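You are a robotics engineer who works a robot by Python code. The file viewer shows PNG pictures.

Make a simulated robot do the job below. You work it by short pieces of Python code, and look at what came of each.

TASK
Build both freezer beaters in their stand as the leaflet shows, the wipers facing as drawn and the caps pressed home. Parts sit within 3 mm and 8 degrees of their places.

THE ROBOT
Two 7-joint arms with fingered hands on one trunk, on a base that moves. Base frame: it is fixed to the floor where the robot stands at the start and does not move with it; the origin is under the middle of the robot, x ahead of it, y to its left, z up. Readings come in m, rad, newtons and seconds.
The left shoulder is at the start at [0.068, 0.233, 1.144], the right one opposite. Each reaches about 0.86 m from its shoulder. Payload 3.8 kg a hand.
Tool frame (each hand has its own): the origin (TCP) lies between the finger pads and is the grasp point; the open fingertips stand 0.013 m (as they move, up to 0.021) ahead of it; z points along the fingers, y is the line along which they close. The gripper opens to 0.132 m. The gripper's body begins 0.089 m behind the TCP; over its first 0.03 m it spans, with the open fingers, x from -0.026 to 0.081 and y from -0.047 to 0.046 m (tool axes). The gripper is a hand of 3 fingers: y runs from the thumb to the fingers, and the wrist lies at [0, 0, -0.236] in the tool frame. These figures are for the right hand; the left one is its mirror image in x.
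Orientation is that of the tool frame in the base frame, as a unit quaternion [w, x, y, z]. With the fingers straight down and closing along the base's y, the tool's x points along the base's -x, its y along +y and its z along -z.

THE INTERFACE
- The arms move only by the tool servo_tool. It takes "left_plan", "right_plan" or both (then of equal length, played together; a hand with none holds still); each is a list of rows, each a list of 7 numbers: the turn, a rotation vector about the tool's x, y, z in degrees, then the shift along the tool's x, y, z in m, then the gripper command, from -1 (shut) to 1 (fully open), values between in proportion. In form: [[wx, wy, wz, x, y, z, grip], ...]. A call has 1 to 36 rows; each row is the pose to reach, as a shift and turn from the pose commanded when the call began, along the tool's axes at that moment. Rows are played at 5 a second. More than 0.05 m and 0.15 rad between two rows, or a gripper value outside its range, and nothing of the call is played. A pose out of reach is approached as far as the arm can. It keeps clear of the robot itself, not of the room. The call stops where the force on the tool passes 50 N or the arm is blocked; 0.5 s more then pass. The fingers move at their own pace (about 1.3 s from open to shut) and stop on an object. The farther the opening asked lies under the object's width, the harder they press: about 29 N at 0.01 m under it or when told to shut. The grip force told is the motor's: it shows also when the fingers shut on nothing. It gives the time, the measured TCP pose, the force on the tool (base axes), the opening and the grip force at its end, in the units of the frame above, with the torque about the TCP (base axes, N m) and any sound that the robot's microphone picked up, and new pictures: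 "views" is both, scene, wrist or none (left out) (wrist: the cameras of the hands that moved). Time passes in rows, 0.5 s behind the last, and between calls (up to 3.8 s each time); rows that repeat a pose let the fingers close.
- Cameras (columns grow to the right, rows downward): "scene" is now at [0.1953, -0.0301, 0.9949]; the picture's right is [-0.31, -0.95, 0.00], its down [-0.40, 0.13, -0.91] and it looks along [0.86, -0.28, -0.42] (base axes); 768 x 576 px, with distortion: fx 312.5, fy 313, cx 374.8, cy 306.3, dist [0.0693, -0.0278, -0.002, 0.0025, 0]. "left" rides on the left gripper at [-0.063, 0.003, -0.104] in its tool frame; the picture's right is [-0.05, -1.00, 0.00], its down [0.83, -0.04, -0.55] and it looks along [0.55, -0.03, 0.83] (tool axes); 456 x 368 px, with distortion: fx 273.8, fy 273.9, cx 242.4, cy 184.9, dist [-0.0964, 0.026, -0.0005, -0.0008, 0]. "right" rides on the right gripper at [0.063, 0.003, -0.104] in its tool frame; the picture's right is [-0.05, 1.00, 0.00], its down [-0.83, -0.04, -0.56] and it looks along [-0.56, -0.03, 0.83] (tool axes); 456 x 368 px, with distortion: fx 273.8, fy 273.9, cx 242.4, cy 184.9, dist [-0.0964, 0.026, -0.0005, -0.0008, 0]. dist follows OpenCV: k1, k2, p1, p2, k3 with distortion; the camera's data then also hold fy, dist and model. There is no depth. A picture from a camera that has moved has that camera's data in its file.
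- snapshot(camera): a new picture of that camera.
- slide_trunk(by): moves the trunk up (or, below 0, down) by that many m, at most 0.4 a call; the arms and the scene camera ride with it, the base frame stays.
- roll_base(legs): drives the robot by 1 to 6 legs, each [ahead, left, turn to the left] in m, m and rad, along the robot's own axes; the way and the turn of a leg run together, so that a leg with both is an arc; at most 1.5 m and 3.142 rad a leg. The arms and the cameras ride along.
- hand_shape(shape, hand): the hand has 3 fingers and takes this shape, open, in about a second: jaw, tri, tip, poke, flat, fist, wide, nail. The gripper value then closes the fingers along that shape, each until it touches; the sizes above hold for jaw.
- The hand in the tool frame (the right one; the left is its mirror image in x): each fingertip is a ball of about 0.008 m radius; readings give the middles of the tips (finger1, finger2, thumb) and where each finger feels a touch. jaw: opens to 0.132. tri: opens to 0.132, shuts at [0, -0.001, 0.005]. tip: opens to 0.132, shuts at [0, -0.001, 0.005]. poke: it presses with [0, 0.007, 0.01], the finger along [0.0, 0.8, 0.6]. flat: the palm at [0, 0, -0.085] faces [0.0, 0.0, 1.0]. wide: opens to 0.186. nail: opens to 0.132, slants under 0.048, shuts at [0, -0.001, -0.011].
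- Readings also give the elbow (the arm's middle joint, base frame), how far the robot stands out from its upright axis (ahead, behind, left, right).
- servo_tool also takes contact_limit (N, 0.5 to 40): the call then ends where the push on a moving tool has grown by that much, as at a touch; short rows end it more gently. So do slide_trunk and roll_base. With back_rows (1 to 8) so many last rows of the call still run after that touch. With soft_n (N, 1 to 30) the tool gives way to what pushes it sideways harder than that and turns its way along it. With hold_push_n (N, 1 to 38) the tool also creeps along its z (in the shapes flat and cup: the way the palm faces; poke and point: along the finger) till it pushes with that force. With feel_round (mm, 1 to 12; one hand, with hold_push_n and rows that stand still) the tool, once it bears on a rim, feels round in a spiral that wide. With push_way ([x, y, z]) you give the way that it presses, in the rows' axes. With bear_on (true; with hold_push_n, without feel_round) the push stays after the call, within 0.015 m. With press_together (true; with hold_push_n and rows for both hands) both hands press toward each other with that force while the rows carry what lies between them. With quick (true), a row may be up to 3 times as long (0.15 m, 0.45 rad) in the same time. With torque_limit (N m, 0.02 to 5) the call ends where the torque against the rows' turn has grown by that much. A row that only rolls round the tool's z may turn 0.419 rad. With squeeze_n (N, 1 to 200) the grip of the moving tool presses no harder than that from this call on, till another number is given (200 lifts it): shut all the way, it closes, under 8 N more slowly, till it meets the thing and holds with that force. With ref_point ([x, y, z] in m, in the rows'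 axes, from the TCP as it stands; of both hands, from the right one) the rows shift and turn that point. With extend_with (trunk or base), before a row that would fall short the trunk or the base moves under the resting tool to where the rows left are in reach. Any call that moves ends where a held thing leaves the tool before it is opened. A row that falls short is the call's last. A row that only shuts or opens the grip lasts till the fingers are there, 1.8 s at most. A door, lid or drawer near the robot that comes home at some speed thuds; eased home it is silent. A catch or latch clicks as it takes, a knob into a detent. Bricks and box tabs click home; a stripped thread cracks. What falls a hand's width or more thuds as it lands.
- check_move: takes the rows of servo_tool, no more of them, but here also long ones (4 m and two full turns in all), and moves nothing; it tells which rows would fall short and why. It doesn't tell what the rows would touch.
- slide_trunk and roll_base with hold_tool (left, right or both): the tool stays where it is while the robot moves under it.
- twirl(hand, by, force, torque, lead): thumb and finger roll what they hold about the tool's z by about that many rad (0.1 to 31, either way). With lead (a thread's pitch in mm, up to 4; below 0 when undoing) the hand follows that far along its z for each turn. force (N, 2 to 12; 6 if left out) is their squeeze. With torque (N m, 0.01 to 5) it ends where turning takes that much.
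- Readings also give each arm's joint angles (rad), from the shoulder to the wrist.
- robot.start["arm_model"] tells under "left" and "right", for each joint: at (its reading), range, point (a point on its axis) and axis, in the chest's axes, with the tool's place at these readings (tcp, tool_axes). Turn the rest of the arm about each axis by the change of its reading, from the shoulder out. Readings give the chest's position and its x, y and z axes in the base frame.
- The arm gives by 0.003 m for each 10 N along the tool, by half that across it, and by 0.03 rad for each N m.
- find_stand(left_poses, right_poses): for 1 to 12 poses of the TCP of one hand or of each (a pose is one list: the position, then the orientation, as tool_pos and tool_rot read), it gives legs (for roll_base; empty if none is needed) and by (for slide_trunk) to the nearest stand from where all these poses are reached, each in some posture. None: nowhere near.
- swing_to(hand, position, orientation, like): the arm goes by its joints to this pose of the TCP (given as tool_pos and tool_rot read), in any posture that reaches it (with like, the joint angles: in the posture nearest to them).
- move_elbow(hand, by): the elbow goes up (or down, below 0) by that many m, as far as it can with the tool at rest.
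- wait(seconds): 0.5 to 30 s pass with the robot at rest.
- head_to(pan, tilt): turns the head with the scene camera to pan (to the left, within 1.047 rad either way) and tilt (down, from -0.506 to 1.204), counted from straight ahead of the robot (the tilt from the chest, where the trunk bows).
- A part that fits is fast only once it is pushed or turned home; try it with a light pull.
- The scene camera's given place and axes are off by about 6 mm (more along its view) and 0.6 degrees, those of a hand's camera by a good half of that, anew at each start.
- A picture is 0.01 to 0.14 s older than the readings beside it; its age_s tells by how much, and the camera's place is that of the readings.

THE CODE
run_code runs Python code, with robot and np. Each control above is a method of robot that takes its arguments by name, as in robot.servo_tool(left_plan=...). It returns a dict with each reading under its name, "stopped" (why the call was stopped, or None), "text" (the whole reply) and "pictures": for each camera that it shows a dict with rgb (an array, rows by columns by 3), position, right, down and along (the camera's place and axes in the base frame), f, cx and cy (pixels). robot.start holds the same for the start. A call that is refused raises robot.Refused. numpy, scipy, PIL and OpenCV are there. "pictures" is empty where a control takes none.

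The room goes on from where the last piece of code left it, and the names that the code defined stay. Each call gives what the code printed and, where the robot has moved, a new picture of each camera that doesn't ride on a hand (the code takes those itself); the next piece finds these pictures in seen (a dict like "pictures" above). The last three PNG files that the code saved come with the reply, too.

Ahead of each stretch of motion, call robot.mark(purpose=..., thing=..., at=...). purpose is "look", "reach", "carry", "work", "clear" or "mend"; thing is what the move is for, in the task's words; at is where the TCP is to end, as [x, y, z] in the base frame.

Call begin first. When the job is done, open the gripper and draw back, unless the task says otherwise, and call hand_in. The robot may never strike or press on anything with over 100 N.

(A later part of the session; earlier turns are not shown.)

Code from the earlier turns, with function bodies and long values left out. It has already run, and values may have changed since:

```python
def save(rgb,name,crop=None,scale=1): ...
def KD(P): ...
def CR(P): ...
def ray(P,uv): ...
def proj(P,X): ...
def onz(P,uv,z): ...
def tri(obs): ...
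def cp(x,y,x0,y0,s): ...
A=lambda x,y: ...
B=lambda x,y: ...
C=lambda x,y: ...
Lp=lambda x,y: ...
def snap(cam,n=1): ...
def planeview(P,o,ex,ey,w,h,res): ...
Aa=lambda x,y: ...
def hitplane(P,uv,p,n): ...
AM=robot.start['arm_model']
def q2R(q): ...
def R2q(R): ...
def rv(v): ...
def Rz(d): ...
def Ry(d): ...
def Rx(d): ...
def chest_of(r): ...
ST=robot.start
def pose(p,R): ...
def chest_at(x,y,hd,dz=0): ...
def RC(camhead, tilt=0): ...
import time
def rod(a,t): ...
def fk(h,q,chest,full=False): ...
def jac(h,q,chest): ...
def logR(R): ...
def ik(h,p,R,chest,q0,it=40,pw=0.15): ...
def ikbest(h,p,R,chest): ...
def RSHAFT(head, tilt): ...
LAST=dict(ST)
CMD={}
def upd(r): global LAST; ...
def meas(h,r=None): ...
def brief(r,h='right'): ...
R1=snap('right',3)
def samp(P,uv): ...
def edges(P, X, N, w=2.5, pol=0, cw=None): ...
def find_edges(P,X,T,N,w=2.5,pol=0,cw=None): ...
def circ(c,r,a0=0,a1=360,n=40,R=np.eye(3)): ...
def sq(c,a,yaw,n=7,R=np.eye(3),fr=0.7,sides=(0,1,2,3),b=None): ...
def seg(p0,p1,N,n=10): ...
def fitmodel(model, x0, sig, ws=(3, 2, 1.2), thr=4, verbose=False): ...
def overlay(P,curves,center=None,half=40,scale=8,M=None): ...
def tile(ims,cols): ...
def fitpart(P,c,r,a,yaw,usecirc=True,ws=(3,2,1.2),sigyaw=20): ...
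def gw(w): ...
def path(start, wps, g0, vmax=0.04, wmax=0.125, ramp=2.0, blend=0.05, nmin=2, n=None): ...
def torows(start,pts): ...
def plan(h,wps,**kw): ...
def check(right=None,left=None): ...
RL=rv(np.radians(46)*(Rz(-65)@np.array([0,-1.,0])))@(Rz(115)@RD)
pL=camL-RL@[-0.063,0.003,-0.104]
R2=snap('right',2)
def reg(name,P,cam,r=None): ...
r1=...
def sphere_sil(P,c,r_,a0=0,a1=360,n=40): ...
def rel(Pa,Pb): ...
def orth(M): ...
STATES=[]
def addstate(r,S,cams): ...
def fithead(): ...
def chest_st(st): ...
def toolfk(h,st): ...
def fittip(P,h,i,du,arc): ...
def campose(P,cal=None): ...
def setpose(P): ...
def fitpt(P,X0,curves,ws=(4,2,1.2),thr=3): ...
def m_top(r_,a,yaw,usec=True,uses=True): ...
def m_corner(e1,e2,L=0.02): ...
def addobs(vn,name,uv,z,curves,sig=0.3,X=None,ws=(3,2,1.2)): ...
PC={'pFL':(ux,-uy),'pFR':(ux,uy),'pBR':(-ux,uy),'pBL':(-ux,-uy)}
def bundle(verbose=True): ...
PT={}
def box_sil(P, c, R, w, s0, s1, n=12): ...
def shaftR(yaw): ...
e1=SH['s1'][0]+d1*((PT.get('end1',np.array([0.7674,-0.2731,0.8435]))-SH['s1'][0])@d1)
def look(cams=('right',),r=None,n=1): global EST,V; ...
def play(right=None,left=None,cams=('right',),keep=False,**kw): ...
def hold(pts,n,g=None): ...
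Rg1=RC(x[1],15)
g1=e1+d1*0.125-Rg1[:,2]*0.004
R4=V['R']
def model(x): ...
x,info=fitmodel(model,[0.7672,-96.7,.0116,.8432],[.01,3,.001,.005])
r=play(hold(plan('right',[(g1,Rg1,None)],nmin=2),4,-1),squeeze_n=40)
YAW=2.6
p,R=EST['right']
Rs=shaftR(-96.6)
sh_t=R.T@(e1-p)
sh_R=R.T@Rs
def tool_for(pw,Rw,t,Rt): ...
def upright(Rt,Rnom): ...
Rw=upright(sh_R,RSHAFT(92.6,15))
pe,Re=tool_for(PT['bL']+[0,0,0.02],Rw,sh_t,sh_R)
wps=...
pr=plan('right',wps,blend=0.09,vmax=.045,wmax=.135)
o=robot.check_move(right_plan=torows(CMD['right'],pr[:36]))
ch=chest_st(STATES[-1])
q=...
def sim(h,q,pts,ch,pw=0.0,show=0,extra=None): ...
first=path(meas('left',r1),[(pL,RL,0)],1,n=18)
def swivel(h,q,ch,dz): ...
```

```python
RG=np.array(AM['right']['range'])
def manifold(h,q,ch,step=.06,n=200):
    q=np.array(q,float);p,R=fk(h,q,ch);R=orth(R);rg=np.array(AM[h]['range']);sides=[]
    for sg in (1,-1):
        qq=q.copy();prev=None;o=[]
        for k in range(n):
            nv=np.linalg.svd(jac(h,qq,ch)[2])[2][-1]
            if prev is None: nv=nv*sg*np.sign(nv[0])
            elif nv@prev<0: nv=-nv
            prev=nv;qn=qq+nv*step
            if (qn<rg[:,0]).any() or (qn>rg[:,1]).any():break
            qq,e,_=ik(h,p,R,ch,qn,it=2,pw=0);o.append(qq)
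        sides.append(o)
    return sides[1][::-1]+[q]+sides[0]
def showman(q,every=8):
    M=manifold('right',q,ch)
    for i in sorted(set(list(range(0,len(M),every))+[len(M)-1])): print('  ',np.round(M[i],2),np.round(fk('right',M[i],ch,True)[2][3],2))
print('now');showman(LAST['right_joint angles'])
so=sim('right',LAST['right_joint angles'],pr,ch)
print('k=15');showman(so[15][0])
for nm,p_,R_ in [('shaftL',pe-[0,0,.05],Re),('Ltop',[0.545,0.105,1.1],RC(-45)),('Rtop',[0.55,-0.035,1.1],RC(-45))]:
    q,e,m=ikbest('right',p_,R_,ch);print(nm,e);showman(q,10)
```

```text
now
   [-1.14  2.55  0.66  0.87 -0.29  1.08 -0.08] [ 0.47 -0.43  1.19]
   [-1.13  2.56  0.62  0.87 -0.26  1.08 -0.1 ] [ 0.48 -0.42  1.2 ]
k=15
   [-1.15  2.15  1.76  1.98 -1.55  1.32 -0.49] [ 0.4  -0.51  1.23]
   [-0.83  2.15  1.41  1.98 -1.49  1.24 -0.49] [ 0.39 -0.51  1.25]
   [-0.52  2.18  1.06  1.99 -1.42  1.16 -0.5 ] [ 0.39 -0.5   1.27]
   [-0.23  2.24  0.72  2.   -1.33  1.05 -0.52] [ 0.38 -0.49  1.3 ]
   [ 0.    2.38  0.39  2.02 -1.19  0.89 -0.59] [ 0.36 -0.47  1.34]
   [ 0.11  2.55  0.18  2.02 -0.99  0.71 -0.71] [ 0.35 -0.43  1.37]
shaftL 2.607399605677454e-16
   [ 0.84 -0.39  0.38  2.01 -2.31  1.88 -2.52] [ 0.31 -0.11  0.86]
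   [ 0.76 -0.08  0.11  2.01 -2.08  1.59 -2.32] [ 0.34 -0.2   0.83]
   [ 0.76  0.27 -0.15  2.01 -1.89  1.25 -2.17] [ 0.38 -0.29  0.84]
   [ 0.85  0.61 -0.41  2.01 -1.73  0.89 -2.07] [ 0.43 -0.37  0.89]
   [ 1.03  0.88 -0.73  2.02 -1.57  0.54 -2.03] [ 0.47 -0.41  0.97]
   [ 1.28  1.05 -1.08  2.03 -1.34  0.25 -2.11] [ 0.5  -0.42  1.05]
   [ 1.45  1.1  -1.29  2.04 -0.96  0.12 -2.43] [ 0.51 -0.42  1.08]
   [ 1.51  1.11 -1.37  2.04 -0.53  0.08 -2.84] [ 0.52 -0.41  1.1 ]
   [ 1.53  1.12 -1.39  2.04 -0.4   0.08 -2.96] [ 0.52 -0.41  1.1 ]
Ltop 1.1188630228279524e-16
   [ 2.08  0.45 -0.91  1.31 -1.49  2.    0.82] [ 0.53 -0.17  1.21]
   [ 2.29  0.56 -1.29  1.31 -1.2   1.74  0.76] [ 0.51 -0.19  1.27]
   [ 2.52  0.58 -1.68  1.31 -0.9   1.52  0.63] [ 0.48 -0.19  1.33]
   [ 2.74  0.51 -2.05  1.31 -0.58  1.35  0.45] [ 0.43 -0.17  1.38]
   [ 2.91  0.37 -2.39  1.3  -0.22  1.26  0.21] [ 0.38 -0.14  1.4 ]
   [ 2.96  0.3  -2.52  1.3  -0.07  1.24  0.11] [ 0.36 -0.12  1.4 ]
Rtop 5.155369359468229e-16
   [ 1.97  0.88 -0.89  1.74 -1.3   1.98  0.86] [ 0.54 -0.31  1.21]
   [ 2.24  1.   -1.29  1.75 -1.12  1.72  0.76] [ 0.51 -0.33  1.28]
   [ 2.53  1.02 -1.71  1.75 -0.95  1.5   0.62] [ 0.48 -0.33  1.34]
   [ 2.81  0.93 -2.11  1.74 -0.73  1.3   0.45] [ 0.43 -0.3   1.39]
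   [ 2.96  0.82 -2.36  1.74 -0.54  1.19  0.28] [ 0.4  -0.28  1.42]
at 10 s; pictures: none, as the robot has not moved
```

```python
def jpath(qs,g,n=8):
    w=[]
    for a,b in zip(qs[:-1],qs[1:]):
        for t in np.linspace(0,1,n+1)[1:]:
            P_,R_=fk('right',np.array(a)+(np.array(b)-np.array(a))*t,ch);w.append((P_,orth(R_),g))
    return w
q_now=np.array(LAST['right_joint angles'])
p,R=EST['right']
lift=(p+[-0.01,0,0.07],R,-1);qa=sim('right',q_now,path((p,R),[lift],-1),ch)[-1][0]
qb,_,_=ik('right',pe+[0,-0.04,0.05],Re,ch,[1.05,.9,-.75,2.0,-1.55,.55,-2.0],pw=0);print(qa,qb)
w=[lift]+jpath([qa,qb],-1)+[(pe,Re,-1)]
pr=plan('right',w,blend=0.06,vmax=.045,wmax=.135);print(len(pr))
so=sim('right',q_now,pr,ch,0,3)
for k in range(0,len(pr),3): print(k,pr[k][0]+pr[k][1]@sh_t,pr[k][0]+pr[k][1]@(sh_t+sh_R[:,2]*.24))
```

```text
[-0.8977  2.4584  0.592   0.9984 -0.4018  1.1572  0.0133] [ 1.1382  1.0639 -0.5795  2.1403 -1.4128  0.6211 -1.8884]
29
0 [ 0.751 -0.398  0.857] [-1.1   2.53  0.65  0.9  -0.31  1.09 -0.07] 0 [ 0.47 -0.43  1.2 ]
3 [ 0.734 -0.444  0.944] [-0.73  2.29  0.56  1.13 -0.57  1.11 -0.16] 0 [ 0.42 -0.49  1.25]
6 [ 0.712 -0.477  0.95 ] [-0.57  2.02  0.57  1.31 -0.79  1.03 -0.47] 0 [ 0.36 -0.54  1.23]
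9 [ 0.703 -0.441  0.926] [-0.59  1.93  0.57  1.47 -0.72  0.86 -0.88] 0 [ 0.34 -0.56  1.22]
12 [ 0.702 -0.363  0.912] [-0.69  2.01  0.57  1.59 -0.41  0.64 -1.42] 0 [ 0.36 -0.55  1.22]
15 [ 0.697 -0.266  0.917] [-0.89  2.11  0.75  1.69 -0.1   0.5  -1.98] 0 [ 0.38 -0.53  1.23]
18 [ 0.68  -0.164  0.943] [-1.07  2.2   1.01  1.78  0.08  0.42 -2.43] 0 [ 0.41 -0.51  1.22]
21 [ 0.644 -0.068  0.983] [-1.15  2.29  1.22  1.87  0.2   0.35 -2.83] 0 [ 0.43 -0.49  1.21]
24 [0.587 0.012 1.031] [-1.15  2.38  1.38  1.97  0.12  0.28 -3.  ] 15 [ 0.45 -0.46  1.22]
27 [0.545 0.095 1.022] [-1.15  2.57  1.46  1.99 -0.06  0.15 -3.  ] 45 [ 0.48 -0.41  1.21]
28 [0.545 0.102 1.013] [-1.15  2.57  1.45  2.   -0.06  0.13 -3.  ] 54 [ 0.48 -0.41  1.21]
0 [ 0.7659 -0.2731  0.8544] [ 0.7383 -0.5115  0.8544]
3 [ 0.7272 -0.3179  0.9377] [ 0.7404 -0.5574  0.9446]
6 [ 0.668  -0.3595  0.9357] [ 0.7547 -0.5822  0.9577]
9 [ 0.6258 -0.3444  0.9016] [ 0.7758 -0.5268  0.944 ]
12 [ 0.6048 -0.2944  0.8701] [ 0.7937 -0.422   0.9453]
15 [ 0.5961 -0.2268  0.8534] [ 0.7921 -0.2972  0.9727]
18 [ 0.5917 -0.1497  0.8542] [ 0.7624 -0.1726  1.0213]
21 [ 0.5832 -0.0684  0.8733] [ 0.7013 -0.0629  1.0821]
24 [0.5619 0.01   0.9073] [0.6104 0.0193 1.1422]
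27 [0.545  0.0977 0.8957] [0.545  0.0977 1.1357]
at 10 s; pictures: none, as the robot has not moved
```

```python
def fastsim(h,q,pts,ch):
    q=np.array(q,float);rg=np.array(AM[h]['range']);Q=[];E=[];prev=None
    for (pp,RR,g) in pts:
        for it in range(3):
            P,Rc,J=jac(h,q,ch);e=np.r_[pp-P,0.3*logR(RR@Rc.T)];J[3:]*=0.3
            q=q+J.T@np.linalg.solve(J@J.T+1e-5*np.eye(6),e*(0.5 if it==0 else 1))
        Q.append(q.copy())
    return np.array(Q)
def coarse(start,wps,n=7):
    N=[start]+[(np.array(w[0]),w[1]) for w in wps];o=[]
    for a,b in zip(N[:-1],N[1:]):
        w=logR(a[1].T@b[1]);m=max(2,int(max(np.linalg.norm(w)/.15,np.linalg.norm(b[0]-a[0])/.04)))
        o+=[(a[0]+(b[0]-a[0])*t,a[1]@rod(w/(np.linalg.norm(w)+1e-12),np.linalg.norm(w)*t),0) for t in np.linspace(0,1,m+1)[1:]]
    return o
def mk(x):
    return [lift,(x[0:3],RSHAFT(x[3]*300,x[4]*300)@Rx(x[5]*300),-1),(x[6:9],RSHAFT(x[9]*300,x[10]*300)@Rx(x[11]*300),-1),(pe+[0,-0.02,0.04],Re,-1),(pe,Re,-1)]
def cost(x,det=False):
    w=mk(x);pts=coarse((p,R),w);Q=fastsim('right',q_now,pts,ch)
    N=[(p,R)]+[(a[0],a[1]) for a in w]
    T=sum(max(np.linalg.norm(b[0]-a[0])/.045,np.linalg.norm(logR(a[1].T@b[1]))/.135)+np.linalg.norm(b[0]-a[0])*15 for a,b in zip(N[:-1],N[1:]))
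    lim=np.clip(np.maximum(RG[:,0]+.12-Q[4:],Q[4:]-RG[:,1]+.12),0,None).max(0).sum()
    pen=0
    for pp,RR,_ in pts[3:]:
        for s_ in (0,.24):
            e=pp+RR@(sh_t+sh_R[:,2]*s_)
            if e[1]<-0.02: pen+=max(0,0.915-e[2])
            if e[1]>-0.25: pen+=max(0,e[0]-0.68)
        pen+=max(0,.42-(pp-RR[:,2]*.1)[0])
    el=fk('right',Q[-1],ch,True)[2][3]
    c=T+60*lim+300*pen+20*max(0,Q[-1][1]-1.25)+10*max(0,1.45-Q[-1][0]-0.5)+100*max(0,1.02-el[2])+10*max(0,Q[:,1][:int(len(Q)*.7)].min()-1.6)
    return (c,T,lim,pen,Q[-1],el) if det else c
rng=np.random.default_rng(0);t0=time.time()
mu=np.array([.62,-.52,.98,-50/300,85/300,0,.60,-.33,1.02,50/300,40/300,0]);sd=np.ones(12)*.06;best=(1e9,None)
Cv=np.diag(sd**2)
for gen in range(45):
    X=rng.multivariate_normal(mu,Cv,50);cs=np.array([cost(x) for x in X]);i=np.argsort(cs)[:10]
    if cs[i[0]]<best[0]:best=(cs[i[0]],X[i[0]])
    Cv=.65*Cv+.35*((X[i]-mu).T@(X[i]-mu))/10;mu=X[i].mean(0)
    if time.time()-t0>100:break
x=best[1];print(gen,time.time()-t0,x[[0,1,2,6,7,8]],x[[3,4,5,9,10,11]]*300,cost(x,True))
pr=plan('right',mk(x),blend=0.05,vmax=.046,wmax=.14);so=sim('right',q_now,pr,ch,0,3);check(pr)
```

```text
44 101.398845911026 [ 0.6406 -0.294   1.0053  0.5661 -0.125   1.0576] [-4.3034 57.8221 45.8912 25.597  34.3877 39.8954] (np.float64(37.13003922063196), np.float64(37.13003922063196), np.float64(0.0), 0, array([ 1.2025,  0.9926, -0.8037,  2.0724, -1.5268,  0.477 , -1.8879]), array([ 0.4972, -0.4155,  1.0243]))
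0 [ 0.751 -0.398  0.857] [-1.1   2.53  0.65  0.9  -0.31  1.09 -0.07] 0 [ 0.47 -0.43  1.2 ]
3 [ 0.73  -0.385  0.927] [-0.7   2.32  0.56  1.29 -0.59  0.98 -0.06] 0 [ 0.42 -0.48  1.26]
6 [ 0.709 -0.364  0.946] [-0.46  2.09  0.53  1.61 -0.9   0.83 -0.16] 0 [ 0.37 -0.53  1.25]
9 [ 0.688 -0.342  0.964] [-0.34  1.85  0.59  1.83 -1.16  0.81 -0.35] 0 [ 0.33 -0.57  1.21]
12 [ 0.667 -0.321  0.982] [-0.3   1.67  0.64  1.95 -1.21  0.79 -0.71] 0 [ 0.3  -0.59  1.16]
15 [ 0.646 -0.298  1.001] [-0.21  1.52  0.64  2.01 -1.15  0.82 -1.16] 0 [ 0.28 -0.6   1.12]
18 [ 0.603 -0.21   1.031] [-0.08  1.52  0.55  2.21 -1.15  0.7  -1.37] 0 [ 0.3  -0.59  1.11]
21 [ 0.563 -0.093  1.056] [ 0.61  1.73 -0.19  2.36 -1.13  0.36 -1.56] 0 [ 0.36 -0.56  1.17]
24 [0.55  0.032 1.054] [ 1.1   1.21 -0.6   2.23 -1.49  0.53 -1.65] 0 [ 0.47 -0.48  1.06]
27 [0.545 0.102 1.013] [ 1.16  0.96 -0.74  2.07 -1.56  0.53 -1.88] 0 [ 0.49 -0.41  1.01]
28 rows: every row is in reach
right fingertips at the last pose, as now bent (base frame): [[0.557, 0.111, 1.024], [0.557, 0.104, 1.001], [0.534, 0.105, 1.013]]
at 10 s; pictures: scene
```

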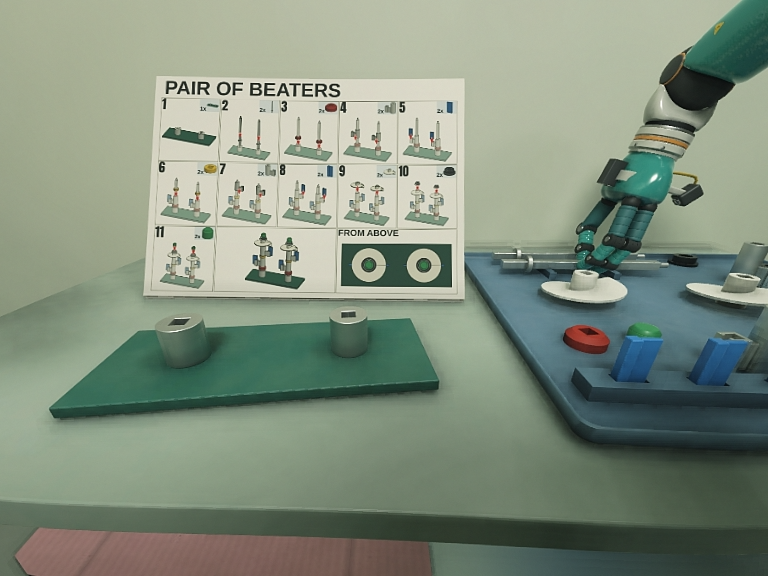

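```python
XV=x.copy()
robot.mark(purpose='carry',thing='near shaft',at=[float(v) for v in pe-[0,0,.055]])
pr=plan('right',mk(x),blend=0.05,vmax=.042,wmax=.128);print(len(pr),sim('right',q_now,pr,ch)[-1])
r=play(hold(pr,2),cams=('right','left'))
print(r['right_fingertips'])
save(V['R']['rgb'],'r.png',None,2);save(V['L']['rgb'][::-1,::-1],'l.png',None,2)
```

```text
30 (array([ 1.1591,  0.9551, -0.7405,  2.0703, -1.5564,  0.5329, -1.885 ]), np.float64(2.147928445769793e-10), array([ 0.4932, -0.4117,  1.0095]))
S6 r t 16.8 stop: None | pos [0.5485 0.105  1.0143] err [3.2 3.4 1.2] [-0.14  0.03 -0.33] F [0.0, -0.3, -2.8] T [-0.01, -0.01, 0.01] w 0.0082 gf 28.9 elb [ 0.49 -0.41  1.01] q [ 1.17  0.95 -0.75  2.06 -1.57  0.53 -1.87]
  >> left_mean force: [0.28, -0.2, -0.06] | right_mean force: [-0.03, 0.02, -2.71] | right_touch: [[0.0112, 0.0059, 0.0049], [-0.0118, 0.0064, 0.0048], [-0.0004, -0.0063, 0.0035]]
[[0.0115, 0.0104, 0.0044], [-0.0116, 0.0108, 0.0052], [-0.0001, -0.0119, 0.0028]]
at 17 s; pictures: scene, r.png, l.png
```

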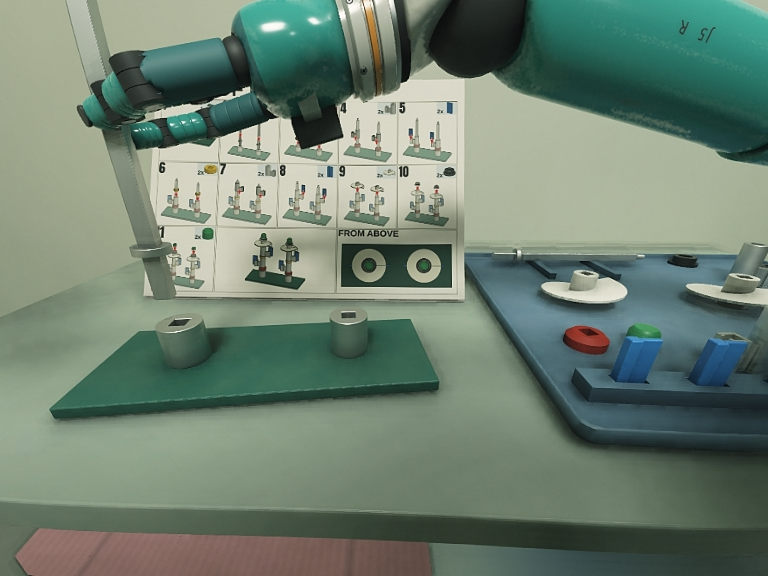

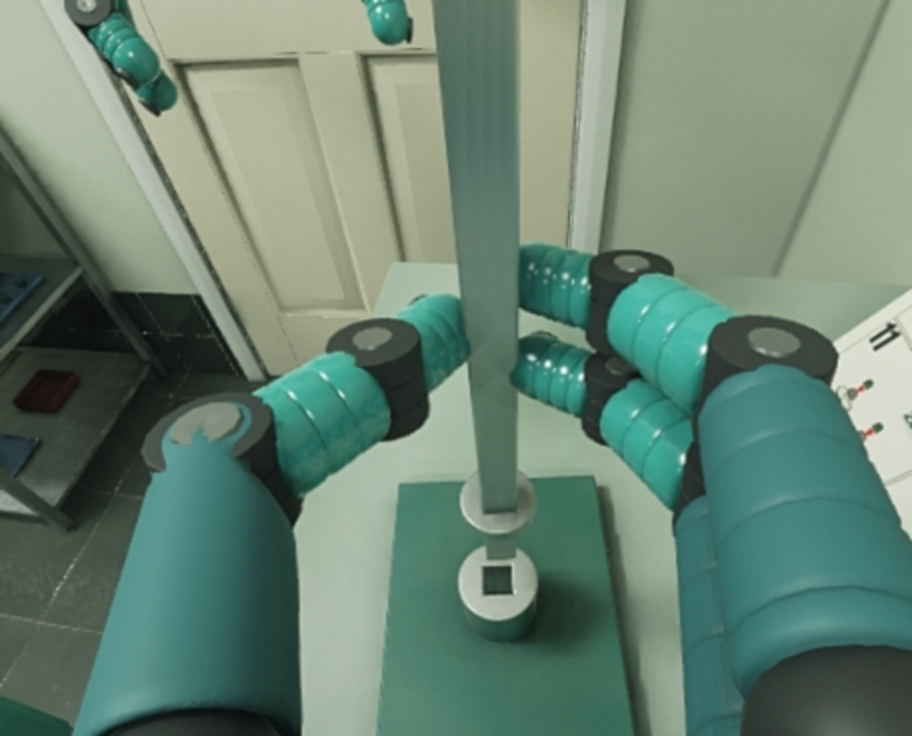

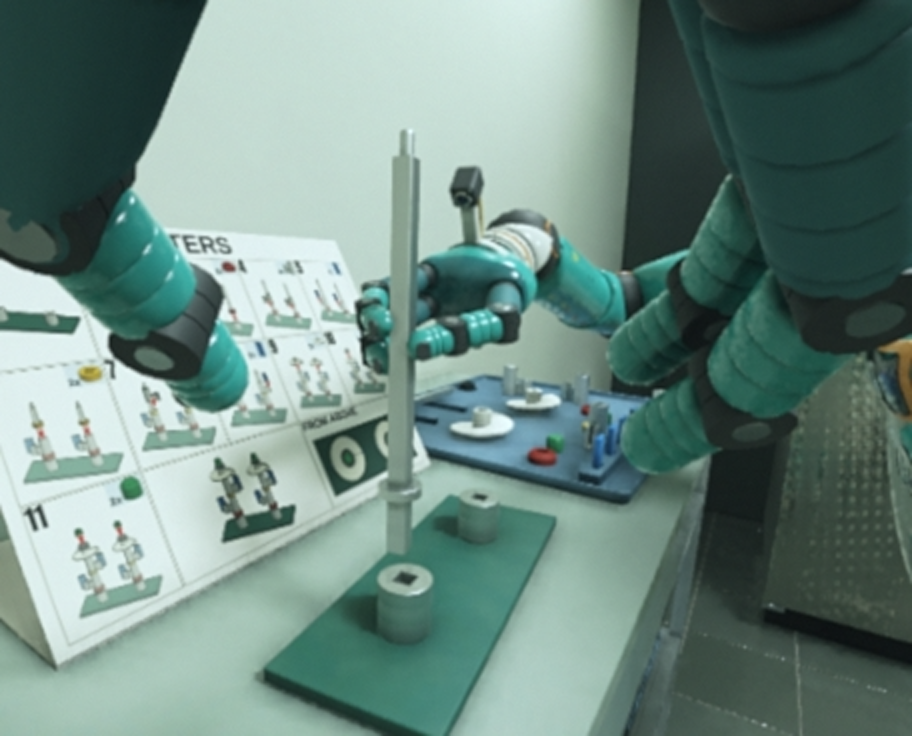

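```python
ims=[]
Rn,Sn,Ln=V['R']['name'],V['S']['name'],V['L']['name']
def auto(vn,nm,curves,sig=.3,ws=(3,2,1.2)): return addobs(vn,nm,None,0,curves,sig,X=PT[nm],ws=ws)
print(auto(Rn,'bL',lambda c,d:[(circ(c,.0172+d,130,410),0),(sq(c,.0126-2*d,YAW),1)]))
print(auto(Rn,'pBL',m_corner(*PC['pBL']),.5),auto(Rn,'pFL',m_corner(*PC['pFL']),.5))
print(auto(Ln,'bL',m_top(.0172,.0126,YAW)),auto(Ln,'bR',m_top(.0172,.0126,YAW)),auto(Ln,'pFR',m_corner(*PC['pFR']),.5))
print(auto(Sn,'bL',m_top(.0172,.0126,YAW,True,False)),auto(Sn,'bR',m_top(.0172,.0126,YAW,True,False)),auto(Sn,'pFR',m_corner(*PC['pFR']),.5))
save(tile(ims,9),'a.png')
bundle()
def fitshaft(views,c0,yaw=YAW,w=.012,free_w=True):
    # views: list of (P, [(s0,s1),...]); c0 = lower end
    def geo(x): return np.array([x[0],x[1],c0[2]]),Rx(x[2])@Ry(x[3])@Rz(yaw)
    def model(x):
        c,R=geo(x);return [(P,e,0) for P,rg in views for a,b in rg for e in box_sil(P,c,R,x[4],a,b,10)]
    x,info=fitmodel(model,[c0[0],c0[1],0,0,w],[.01,.01,3,3,.0005],ws=(3,2,1.2))
    c,R=geo(x);return c,R,x,info,model(x)
p,R=EST['right'];c0=p+R@sh_t;print('by grip',c0,(R@sh_R)[:,2])
c,Rw_,x,info,md=fitshaft([(V['S'],[(.003,.028),(.05,.10)]),(V['L'],[(.003,.028),(.05,.10),(.17,.22)]),(V['R'],[(.05,.10),(.155,.185)])],c0)
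print(c,x,info,fitmodel.sd,'boss',PT['bL'])
save(tile([overlay(P,[m[1][0] for m in md if m[0] is P]+[circ(PT['bL'],.0172)[0],sq(PT['bL'],.0126,YAW)[0]],half=(50,150),scale=4) for P in V.values()],3),'b.png')
```

```text
(0.15, 68, 68)
(0.33, 16, 16) (0.11, 16, 16)
(0.22, 68, 68) (0.33, 57, 68) (0.37, 16, 16)
(0.38, 40, 40) (0.4, 36, 40) (0.16, 16, 16)
scene [1.2 1.7 3.4] [-0.44  0.14 -0.29] sd [0.7 0.7 0.7] [0.13 0.09 0.09]
left [-0.9 -1.1 -2.3] [-0.08 -0.11  0.21] sd [0.6 0.5 0.6] [0.11 0.13 0.11]
right [-0.7  5.2 -0.3] [ 0.12 -0.14  0.13] sd [0.6 0.5 0.8] [0.12 0.12 0.14]
rms 0.6676171552750279 [(('R1', 'pFR'), [-0.8, 2.3]), (('S0', 'bR'), [2.2, -0.5]), (('R0', 'tip'), [-0.8, 4.7])]
bL [0.5448 0.104  0.8667]; bR [ 0.5512 -0.0357  0.8668]; d1 [ 0.6628 -0.3297  0.8606]; d2 [ 0.6369 -0.5012  0.8607]; hA [ 0.4381 -0.523   0.8792]; hB [ 0.5121 -0.3846  0.8795]; hC [ 0.5775 -0.6005  0.8795]; lTL [0.847  0.2192 1.0844]; lTR [ 0.8219 -0.197   1.0858]; lc1 [ 0.7036 -0.061   0.8641]; lc2 [ 0.6978 -0.134   0.8642]; pBL [0.5967 0.176  0.8312]; pBR [ 0.6087 -0.1029  0.8318]; pFL [0.487  0.1719 0.8307]; pFR [ 0.499  -0.1078  0.8316]; r1 [ 0.5583 -0.2665  0.8389]; r2 [ 0.5457 -0.5372  0.8391]; y1 [ 0.5259 -0.4353  0.8349]; y2 [ 0.4487 -0.611   0.8352]; 
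by grip [0.5482 0.1076 0.8884] [0.0006 0.0024 1.    ]
[0.5468 0.1096 0.8884] [0.5468 0.1096 0.4812 0.7966 0.0116] (0.45, 132, 140) [0.0001 0.0001 0.0726 0.0325 0.    ] boss [0.5448 0.104  0.8667]
at 17 s; pictures: a.png, b.png
```

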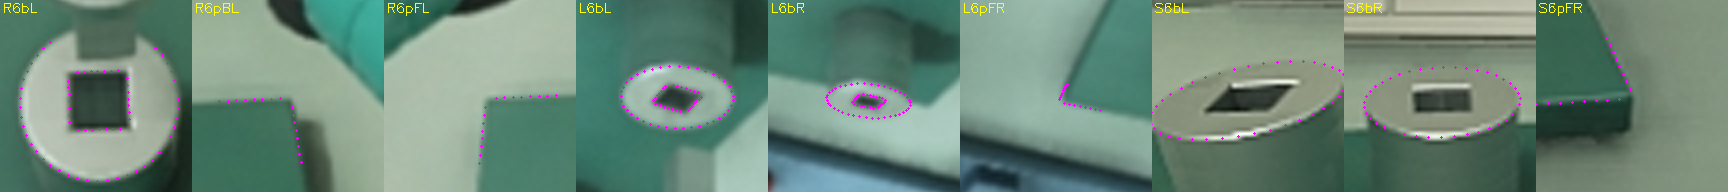

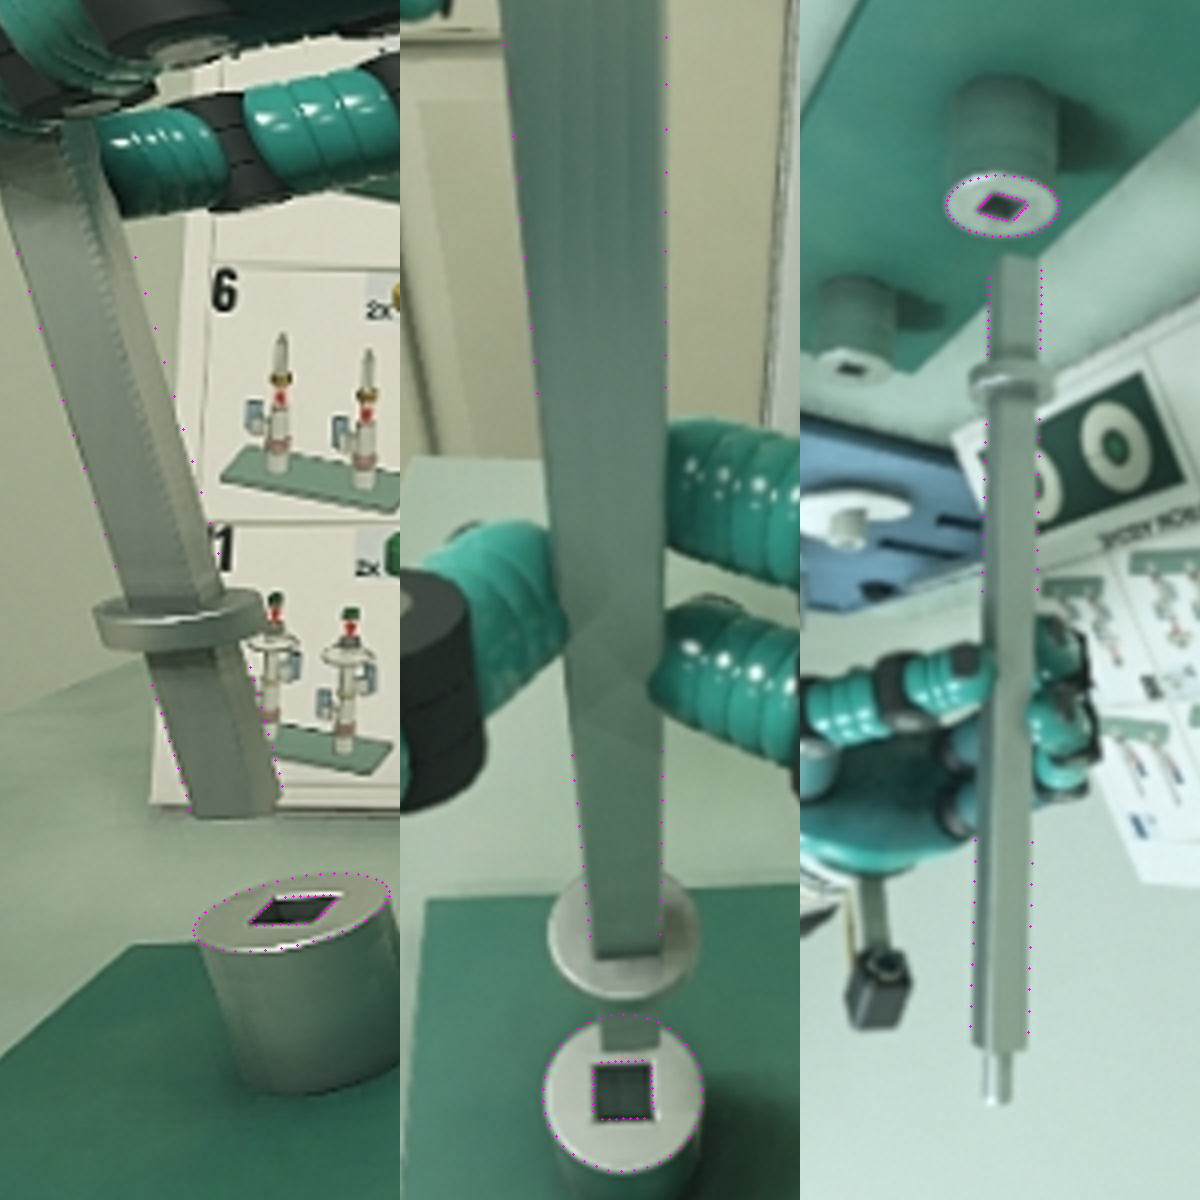

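```python
p,R=EST['right']
yw=np.degrees(np.arctan2((R@sh_R)[1,0],(R@sh_R)[0,0]));print(yw)
Rw_=Rx(x[2])@Ry(x[3])@Rz(yw);sh_t=R.T@(c-p);sh_R=R.T@Rw_
Rw=upright(sh_R,R);pe,Re=tool_for(PT['bL']+[0,0,0.004],Rw,sh_t,sh_R)
r=play(hold(plan('right',[(pe,Re,-1)],nmin=3),2),cams=('right','left'))
def shaft_meas(boss):
    p,R=EST['right'];c0=p+R@sh_t
    out=fitshaft([(V['S'],[(.004,.028),(.05,.10)]),(V['L'],[(.004,.028),(.05,.10),(.17,.22)]),(V['R'],[(.05,.10),(.155,.185)])],c0)
    c,Rw_,x,info,md=out
    print('grip',np.round((c0-boss)*1e3,1),'fit',np.round((c-boss)*1e3,1),'tilt',x[2:4],info)
    save(tile([overlay(P,[m[1][0] for m in md if m[0] is P]+[sq(boss,.0126,YAW)[0],sq(c,.012,YAW)[0]],center=proj(P,boss+[0,0,.01])[0],half=(30,40),scale=8) for P in V.values()],3),'b.png')
    return out
c,Rw_,x,info,md=shaft_meas(PT['bL'])
```

```text
-87.73316123929224
S7 r t 18.0 stop: None | pos [0.5446 0.0989 0.995 ] err [-0.2 -1.6 -1.8] [ 0.28 -0.    0.18] F [-0.8, 0.4, -3.0] T [-0.07, 0.01, 0.01] w 0.0081 gf 29.2 elb [ 0.49 -0.41  1.  ] q [ 1.13  0.95 -0.76  2.06 -1.56  0.52 -1.94]
  >> left_mean force: [0.18, 0.18, -0.09] | right_mean force: [-0.14, -0.21, -2.57] | right_touch: [[0.0108, 0.0061, 0.0051], [-0.0118, 0.0061, 0.0052], [-0.0004, -0.0062, 0.0024]]
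grip [-0.2 -1.   2.3] fit [-0.3 -0.6  2.3] tilt [0.3605 0.0349] (0.54, 130, 140)
at 18 s; pictures: scene, b.png
```

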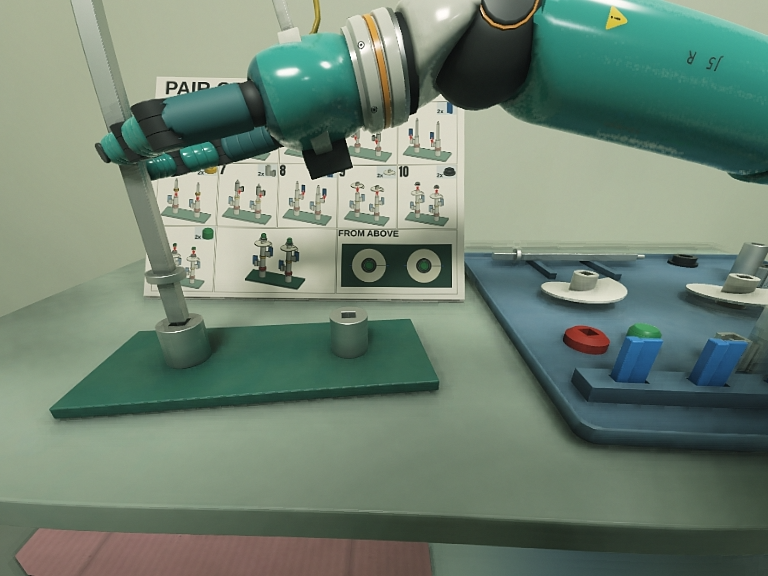

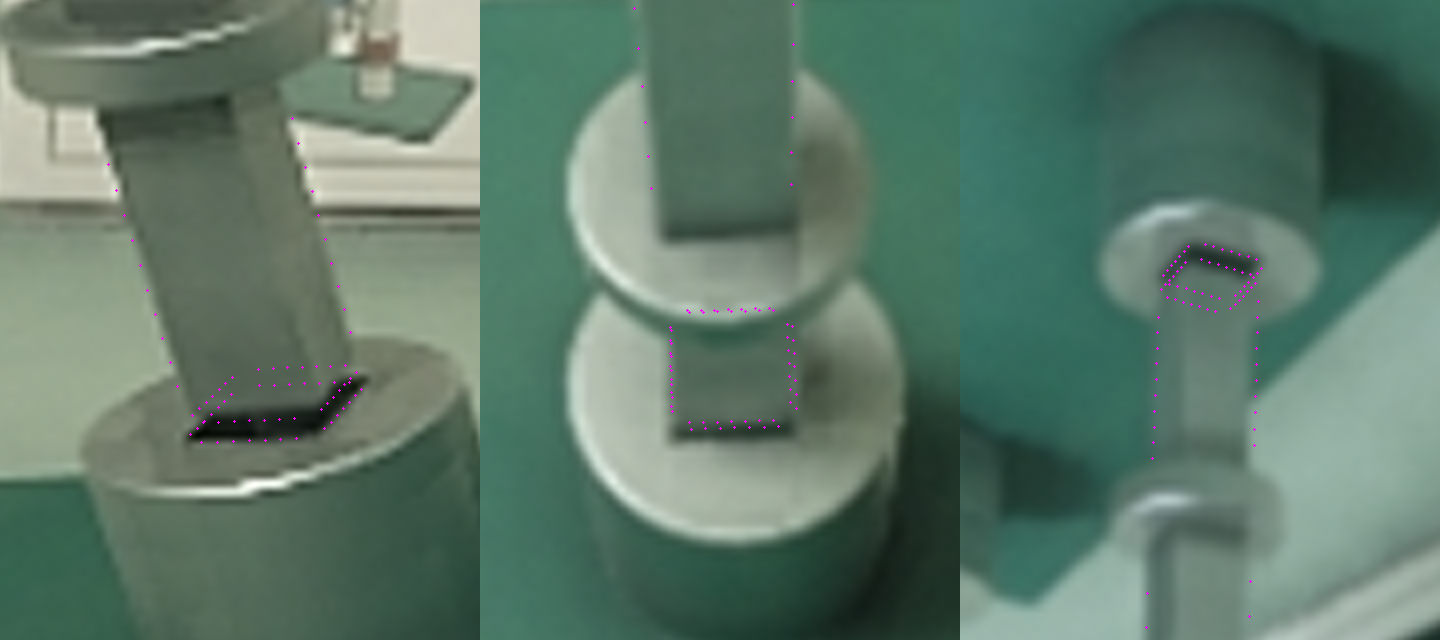

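```python
p,R=EST['right']
pts=plan('right',[(p+[0.0002,0.0005,-0.004],R,-1),(p+[0.0002,0.0008,-0.042],R,-1)],vmax=.005,blend=.003,ramp=1)
r=play(pts,cams=('right','left'),contact_limit=6)
print('foot',np.round((EST['right'][0]+EST['right'][1]@sh_t-PT['bL'])*1e3,1))
save(tile([overlay(P,[],center=proj(P,PT['bL']+[0,0,.01])[0],half=(30,40),scale=8) for P in V.values()],3),'b.png')
```

```text
S8 r t 20.7 stop: stopped in row 10 (right hand): the force on the tool changed by as much as was asked; the commanded pose now lies on the row's line, as far along as the tool got | pos [0.5447 0.1    0.9574] err [-0.1  0.3  4.4] [ 0.06 -0.04 -0.13] F [1.3, 0.5, -0.4] T [-0.03, 0.03, -0.04] w 0.0081 gf 28.7 elb [ 0.48 -0.41  0.98] q [ 1.06  0.92 -0.78  2.03 -1.55  0.49 -2.05]
  >> right_touch: [[0.0116, 0.006, 0.0039], [-0.0114, 0.0067, 0.0055], [0.0003, -0.006, 0.003]] | stopped in row 10 (right hand): the force on the tool changed by as much as was asked; the commanded pose now lies on the row's line, as far along as the tool got
foot [  0.    0.3 -35.3]
at 21 s; pictures: scene, b.png
```

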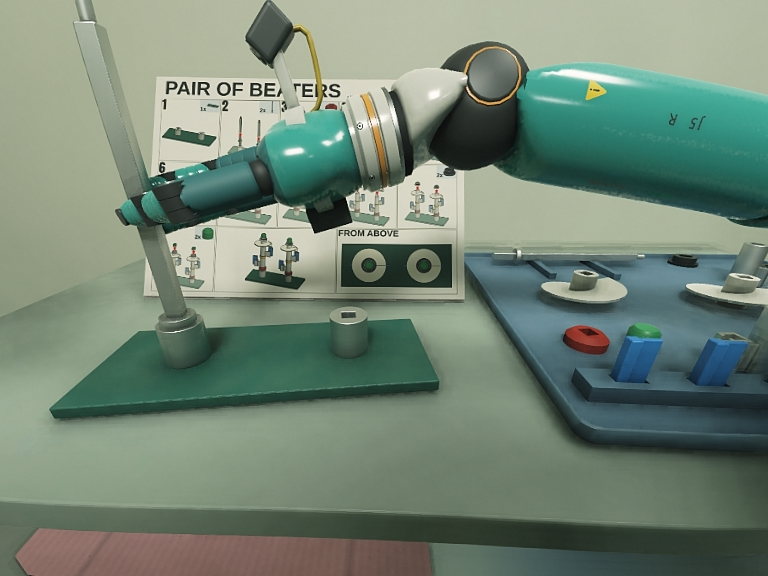

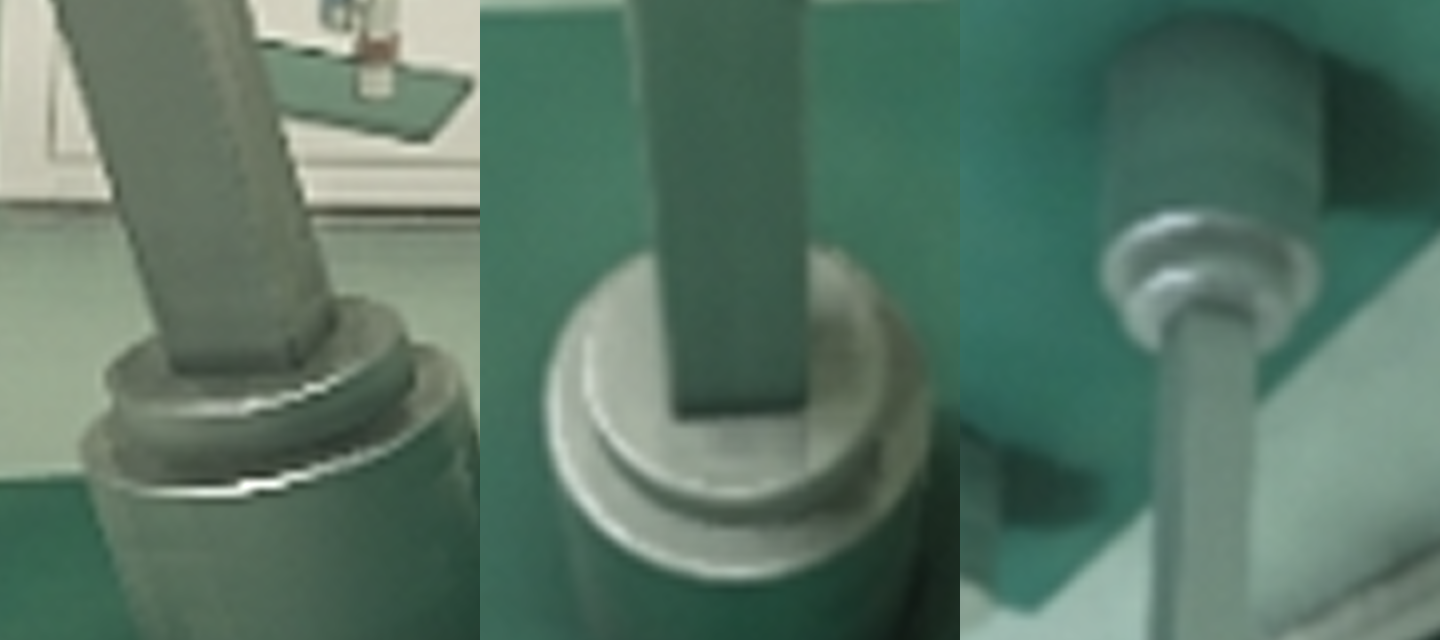

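```python
q_now=np.array(LAST['right_joint angles']);ch=chest_st(STATES[-1])
def model(x):
    R=shaftR(x[1]);c=np.array([x[0],-0.281,0.843]);return [(P,e,0) for P,rg in ((R2,[(.11,.145),(.175,.19)]),(R4,[(.135,.15),(.172,.19)]),(R1,[(.085,.145),(.17,.21)])) for a,b in rg for e in box_sil(P,c,R,x[2],a,b,10)]
x,info=fitmodel(model,[0.816,-96.7,.0116],[.01,3,.001]);print(x,info,fitmodel.sd)
d2=Rz(x[1])[:,0];c2=np.array([x[0],-0.281,0.843]);e2=c2+d2*((np.array([0.8184,-0.2791,0.843])-c2)@d2)
Rg2=RC(x[1],15);g2=e2+d2*0.125-Rg2[:,2]*0.004;print(e2,g2)
p,R=EST['right']
back=(p-R[:,2]*0.045,R,gw(.034))
w=[back,([0.60,-0.20,1.02],RSHAFT(20,55),None),(g2+[-0.02,0,0.09],Rg2,None),(g2+[0,0,0.025],Rg2,gw(.030))]
pr=path((p,R),w,gw(.034),blend=.07,vmax=.045,wmax=.135);print(len(pr));so=sim('right',q_now,pr,ch,0,3)
pe2,Re2=tool_for(PT['bR']+[0,0,0.012],Rw,sh_t,sh_R)
w2=[(g2+[-0.01,0,0.06],Rg2,-1),([0.68,-0.30,1.01],RSHAFT(0,65),-1),(pe2+[0.005,-0.02,0.045],Re2,-1),(pe2,Re2,-1)]
pr2=path((g2,Rg2),w2,-1,blend=.07,vmax=.042,wmax=.13);print(len(pr2));so2=sim('right',so[-1][0],pr2+[(pe2-[0,0,.047],Re2,0)],ch,0,3)
```

```text
[  0.8146 -96.6182   0.0113] (0.44, 110, 120) [0.0002 0.0638 0.    ]
[ 0.8149 -0.2787  0.843 ] [ 0.8004 -0.4039  0.8469]
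31
0 [0.545 0.089 0.96 ] [ 1.04  0.94 -0.76  2.04 -1.51  0.49 -2.07] 0 [ 0.47 -0.42  0.98]
3 [0.558 0.003 0.98 ] [ 0.96  1.26 -0.65  2.3  -1.85  0.51 -1.44] 0 [ 0.44 -0.5   1.05]
6 [ 0.572 -0.068  0.994] [ 0.91  1.43 -0.46  2.46 -2.04  0.8  -0.89] 0 [ 0.42 -0.53  1.09]
9 [ 0.587 -0.138  1.008] [ 1.    1.57 -0.39  2.51 -1.93  1.12 -0.6 ] 0 [ 0.41 -0.54  1.14]
12 [ 0.607 -0.203  1.015] [ 1.13  1.61 -0.42  2.42 -1.8   1.41 -0.42] 0 [ 0.41 -0.54  1.16]
15 [ 0.639 -0.244  1.002] [ 1.11  1.61 -0.44  2.25 -1.74  1.46 -0.23] 0 [ 0.41 -0.54  1.16]
18 [ 0.672 -0.281  0.987] [ 1.09  1.58 -0.46  2.03 -1.68  1.49 -0.07] 0 [ 0.41 -0.54  1.15]
21 [ 0.704 -0.318  0.972] [ 1.11  1.52 -0.49  1.78 -1.62  1.55  0.07] 0 [ 0.43 -0.53  1.14]
24 [ 0.737 -0.355  0.957] [ 1.16  1.44 -0.52  1.47 -1.57  1.61  0.19] 0 [ 0.44 -0.51  1.12]
27 [ 0.771 -0.392  0.939] [ 1.26  1.33 -0.56  1.07 -1.57  1.68  0.27] 0 [ 0.47 -0.49  1.11]
30 [ 0.8   -0.404  0.872] [ 1.31  1.17 -0.62  0.73 -1.63  1.6   0.17] 0 [ 0.5  -0.45  1.09]
32
0 [ 0.799 -0.404  0.857] [ 1.28  1.16 -0.62  0.74 -1.63  1.58  0.16] 0 [ 0.49 -0.45  1.08]
3 [ 0.775 -0.389  0.921] [ 1.25  1.31 -0.59  1.08 -1.61  1.65  0.17] 0 [ 0.47 -0.48  1.11]
6 [ 0.751 -0.367  0.943] [ 1.21  1.4  -0.58  1.38 -1.63  1.64  0.03] 0 [ 0.45 -0.5   1.12]
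9 [ 0.728 -0.345  0.965] [ 1.19  1.47 -0.57  1.63 -1.67  1.61 -0.14] 0 [ 0.44 -0.52  1.13]
12 [ 0.705 -0.323  0.987] [ 1.17  1.55 -0.54  1.86 -1.7   1.57 -0.32] 0 [ 0.42 -0.53  1.15]
15 [ 0.681 -0.297  1.007] [ 1.13  1.64 -0.49  2.06 -1.71  1.47 -0.53] 0 [ 0.4  -0.54  1.17]
18 [ 0.654 -0.25   1.018] [ 0.95  1.84 -0.4   2.22 -1.61  1.04 -0.72] 0 [ 0.36 -0.56  1.21]
21 [ 0.628 -0.199  1.027] [ 0.86  2.01 -0.48  2.3  -1.43  0.54 -1.06] 0 [ 0.33 -0.55  1.25]
24 [ 0.602 -0.148  1.035] [ 0.93  1.96 -0.63  2.31 -0.98  0.32 -1.78] 0 [ 0.34 -0.56  1.23]
27 [ 0.575 -0.097  1.044] [ 0.89  1.76 -0.58  2.24 -0.53  0.39 -2.51] 0 [ 0.37 -0.56  1.18]
30 [ 0.552 -0.043  1.014] [ 0.92  1.45 -0.63  2.16 -0.64  0.49 -2.72] 0 [ 0.42 -0.53  1.09]
32 [ 0.551 -0.039  0.958] [ 0.84  1.36 -0.68  2.12 -0.69  0.48 -2.82] 0 [ 0.42 -0.53  1.06]
at 21 s; pictures: none, as the robot has not moved
```

```python
def margins(so):
    Q=np.array([s[0] for s in so]);m=np.minimum(Q-RG[:,0],RG[:,1]-Q).min(0)
    print('rows',len(so),'margins',np.round(m,2),'err',round(max(s[1] for s in so)*1e3,1),'elbow z',round(min(s[2][2] for s in so),2),round(max(s[2][2] for s in so),2),'end',np.round(Q[-1],2))
w=[back,([0.63,-0.19,1.01],RSHAFT(25,50),None),(g2+[-0.02,0,0.09],Rg2,None),(g2+[0,0,0.03],Rg2,gw(.030))]
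pr=[(p,R,gw(.034))]+path((p,R),w,gw(.034),blend=.07,vmax=.045,wmax=.135);so=sim('right',q_now,pr,ch);margins(so)
robot.mark(purpose='clear',thing='near shaft',at=[float(v) for v in back[0]])
robot.mark(purpose='reach',thing='far shaft',at=[float(v) for v in g2])
r=play(pr,cams=('right','left'))
def model(x):
    R=shaftR(x[1]);c=np.array([x[0],-0.281,0.843]);return [(V['R'],e,0) for a,b in [(.08,.145),(.172,.19)] for e in box_sil(V['R'],c,R,x[2],a,b,10)]
x,info=fitmodel(model,[0.8146,-96.7,.0116],[.01,3,.001],ws=(7,3,1.5));print(x,info,fitmodel.sd)
save(overlay(V['R'],[m[1][0] for m in model(x)],center=(228,184),half=(228,184),scale=2),'r.png');save(V['L']['rgb'][::-1,::-1],'l.png',None,2)
```

```text
rows 31 margins [1.66 0.98 1.78 0.07 0.81 0.32 0.93] err 0.0 elbow z 0.98 1.15 end [ 1.31  1.17 -0.59  0.73 -1.65  1.62  0.17]
S9 r t 28.2 stop: None | pos [ 0.7988 -0.405   0.8806] err [-1.6 -1.1  3.8] [-0.38 -0.17  0.1 ] F [-0.5, 0.3, 0.3] T [-0.01, 0.0, 0.01] w 0.0291 gf 0.1 elb [ 0.49 -0.45  1.09] q [ 1.31  1.18 -0.58  0.76 -1.66  1.63  0.18]
[  0.8155 -96.632    0.0119] (0.25, 31, 40) [0.0002 0.0625 0.0001]
at 28 s; pictures: scene, r.png, l.png
```

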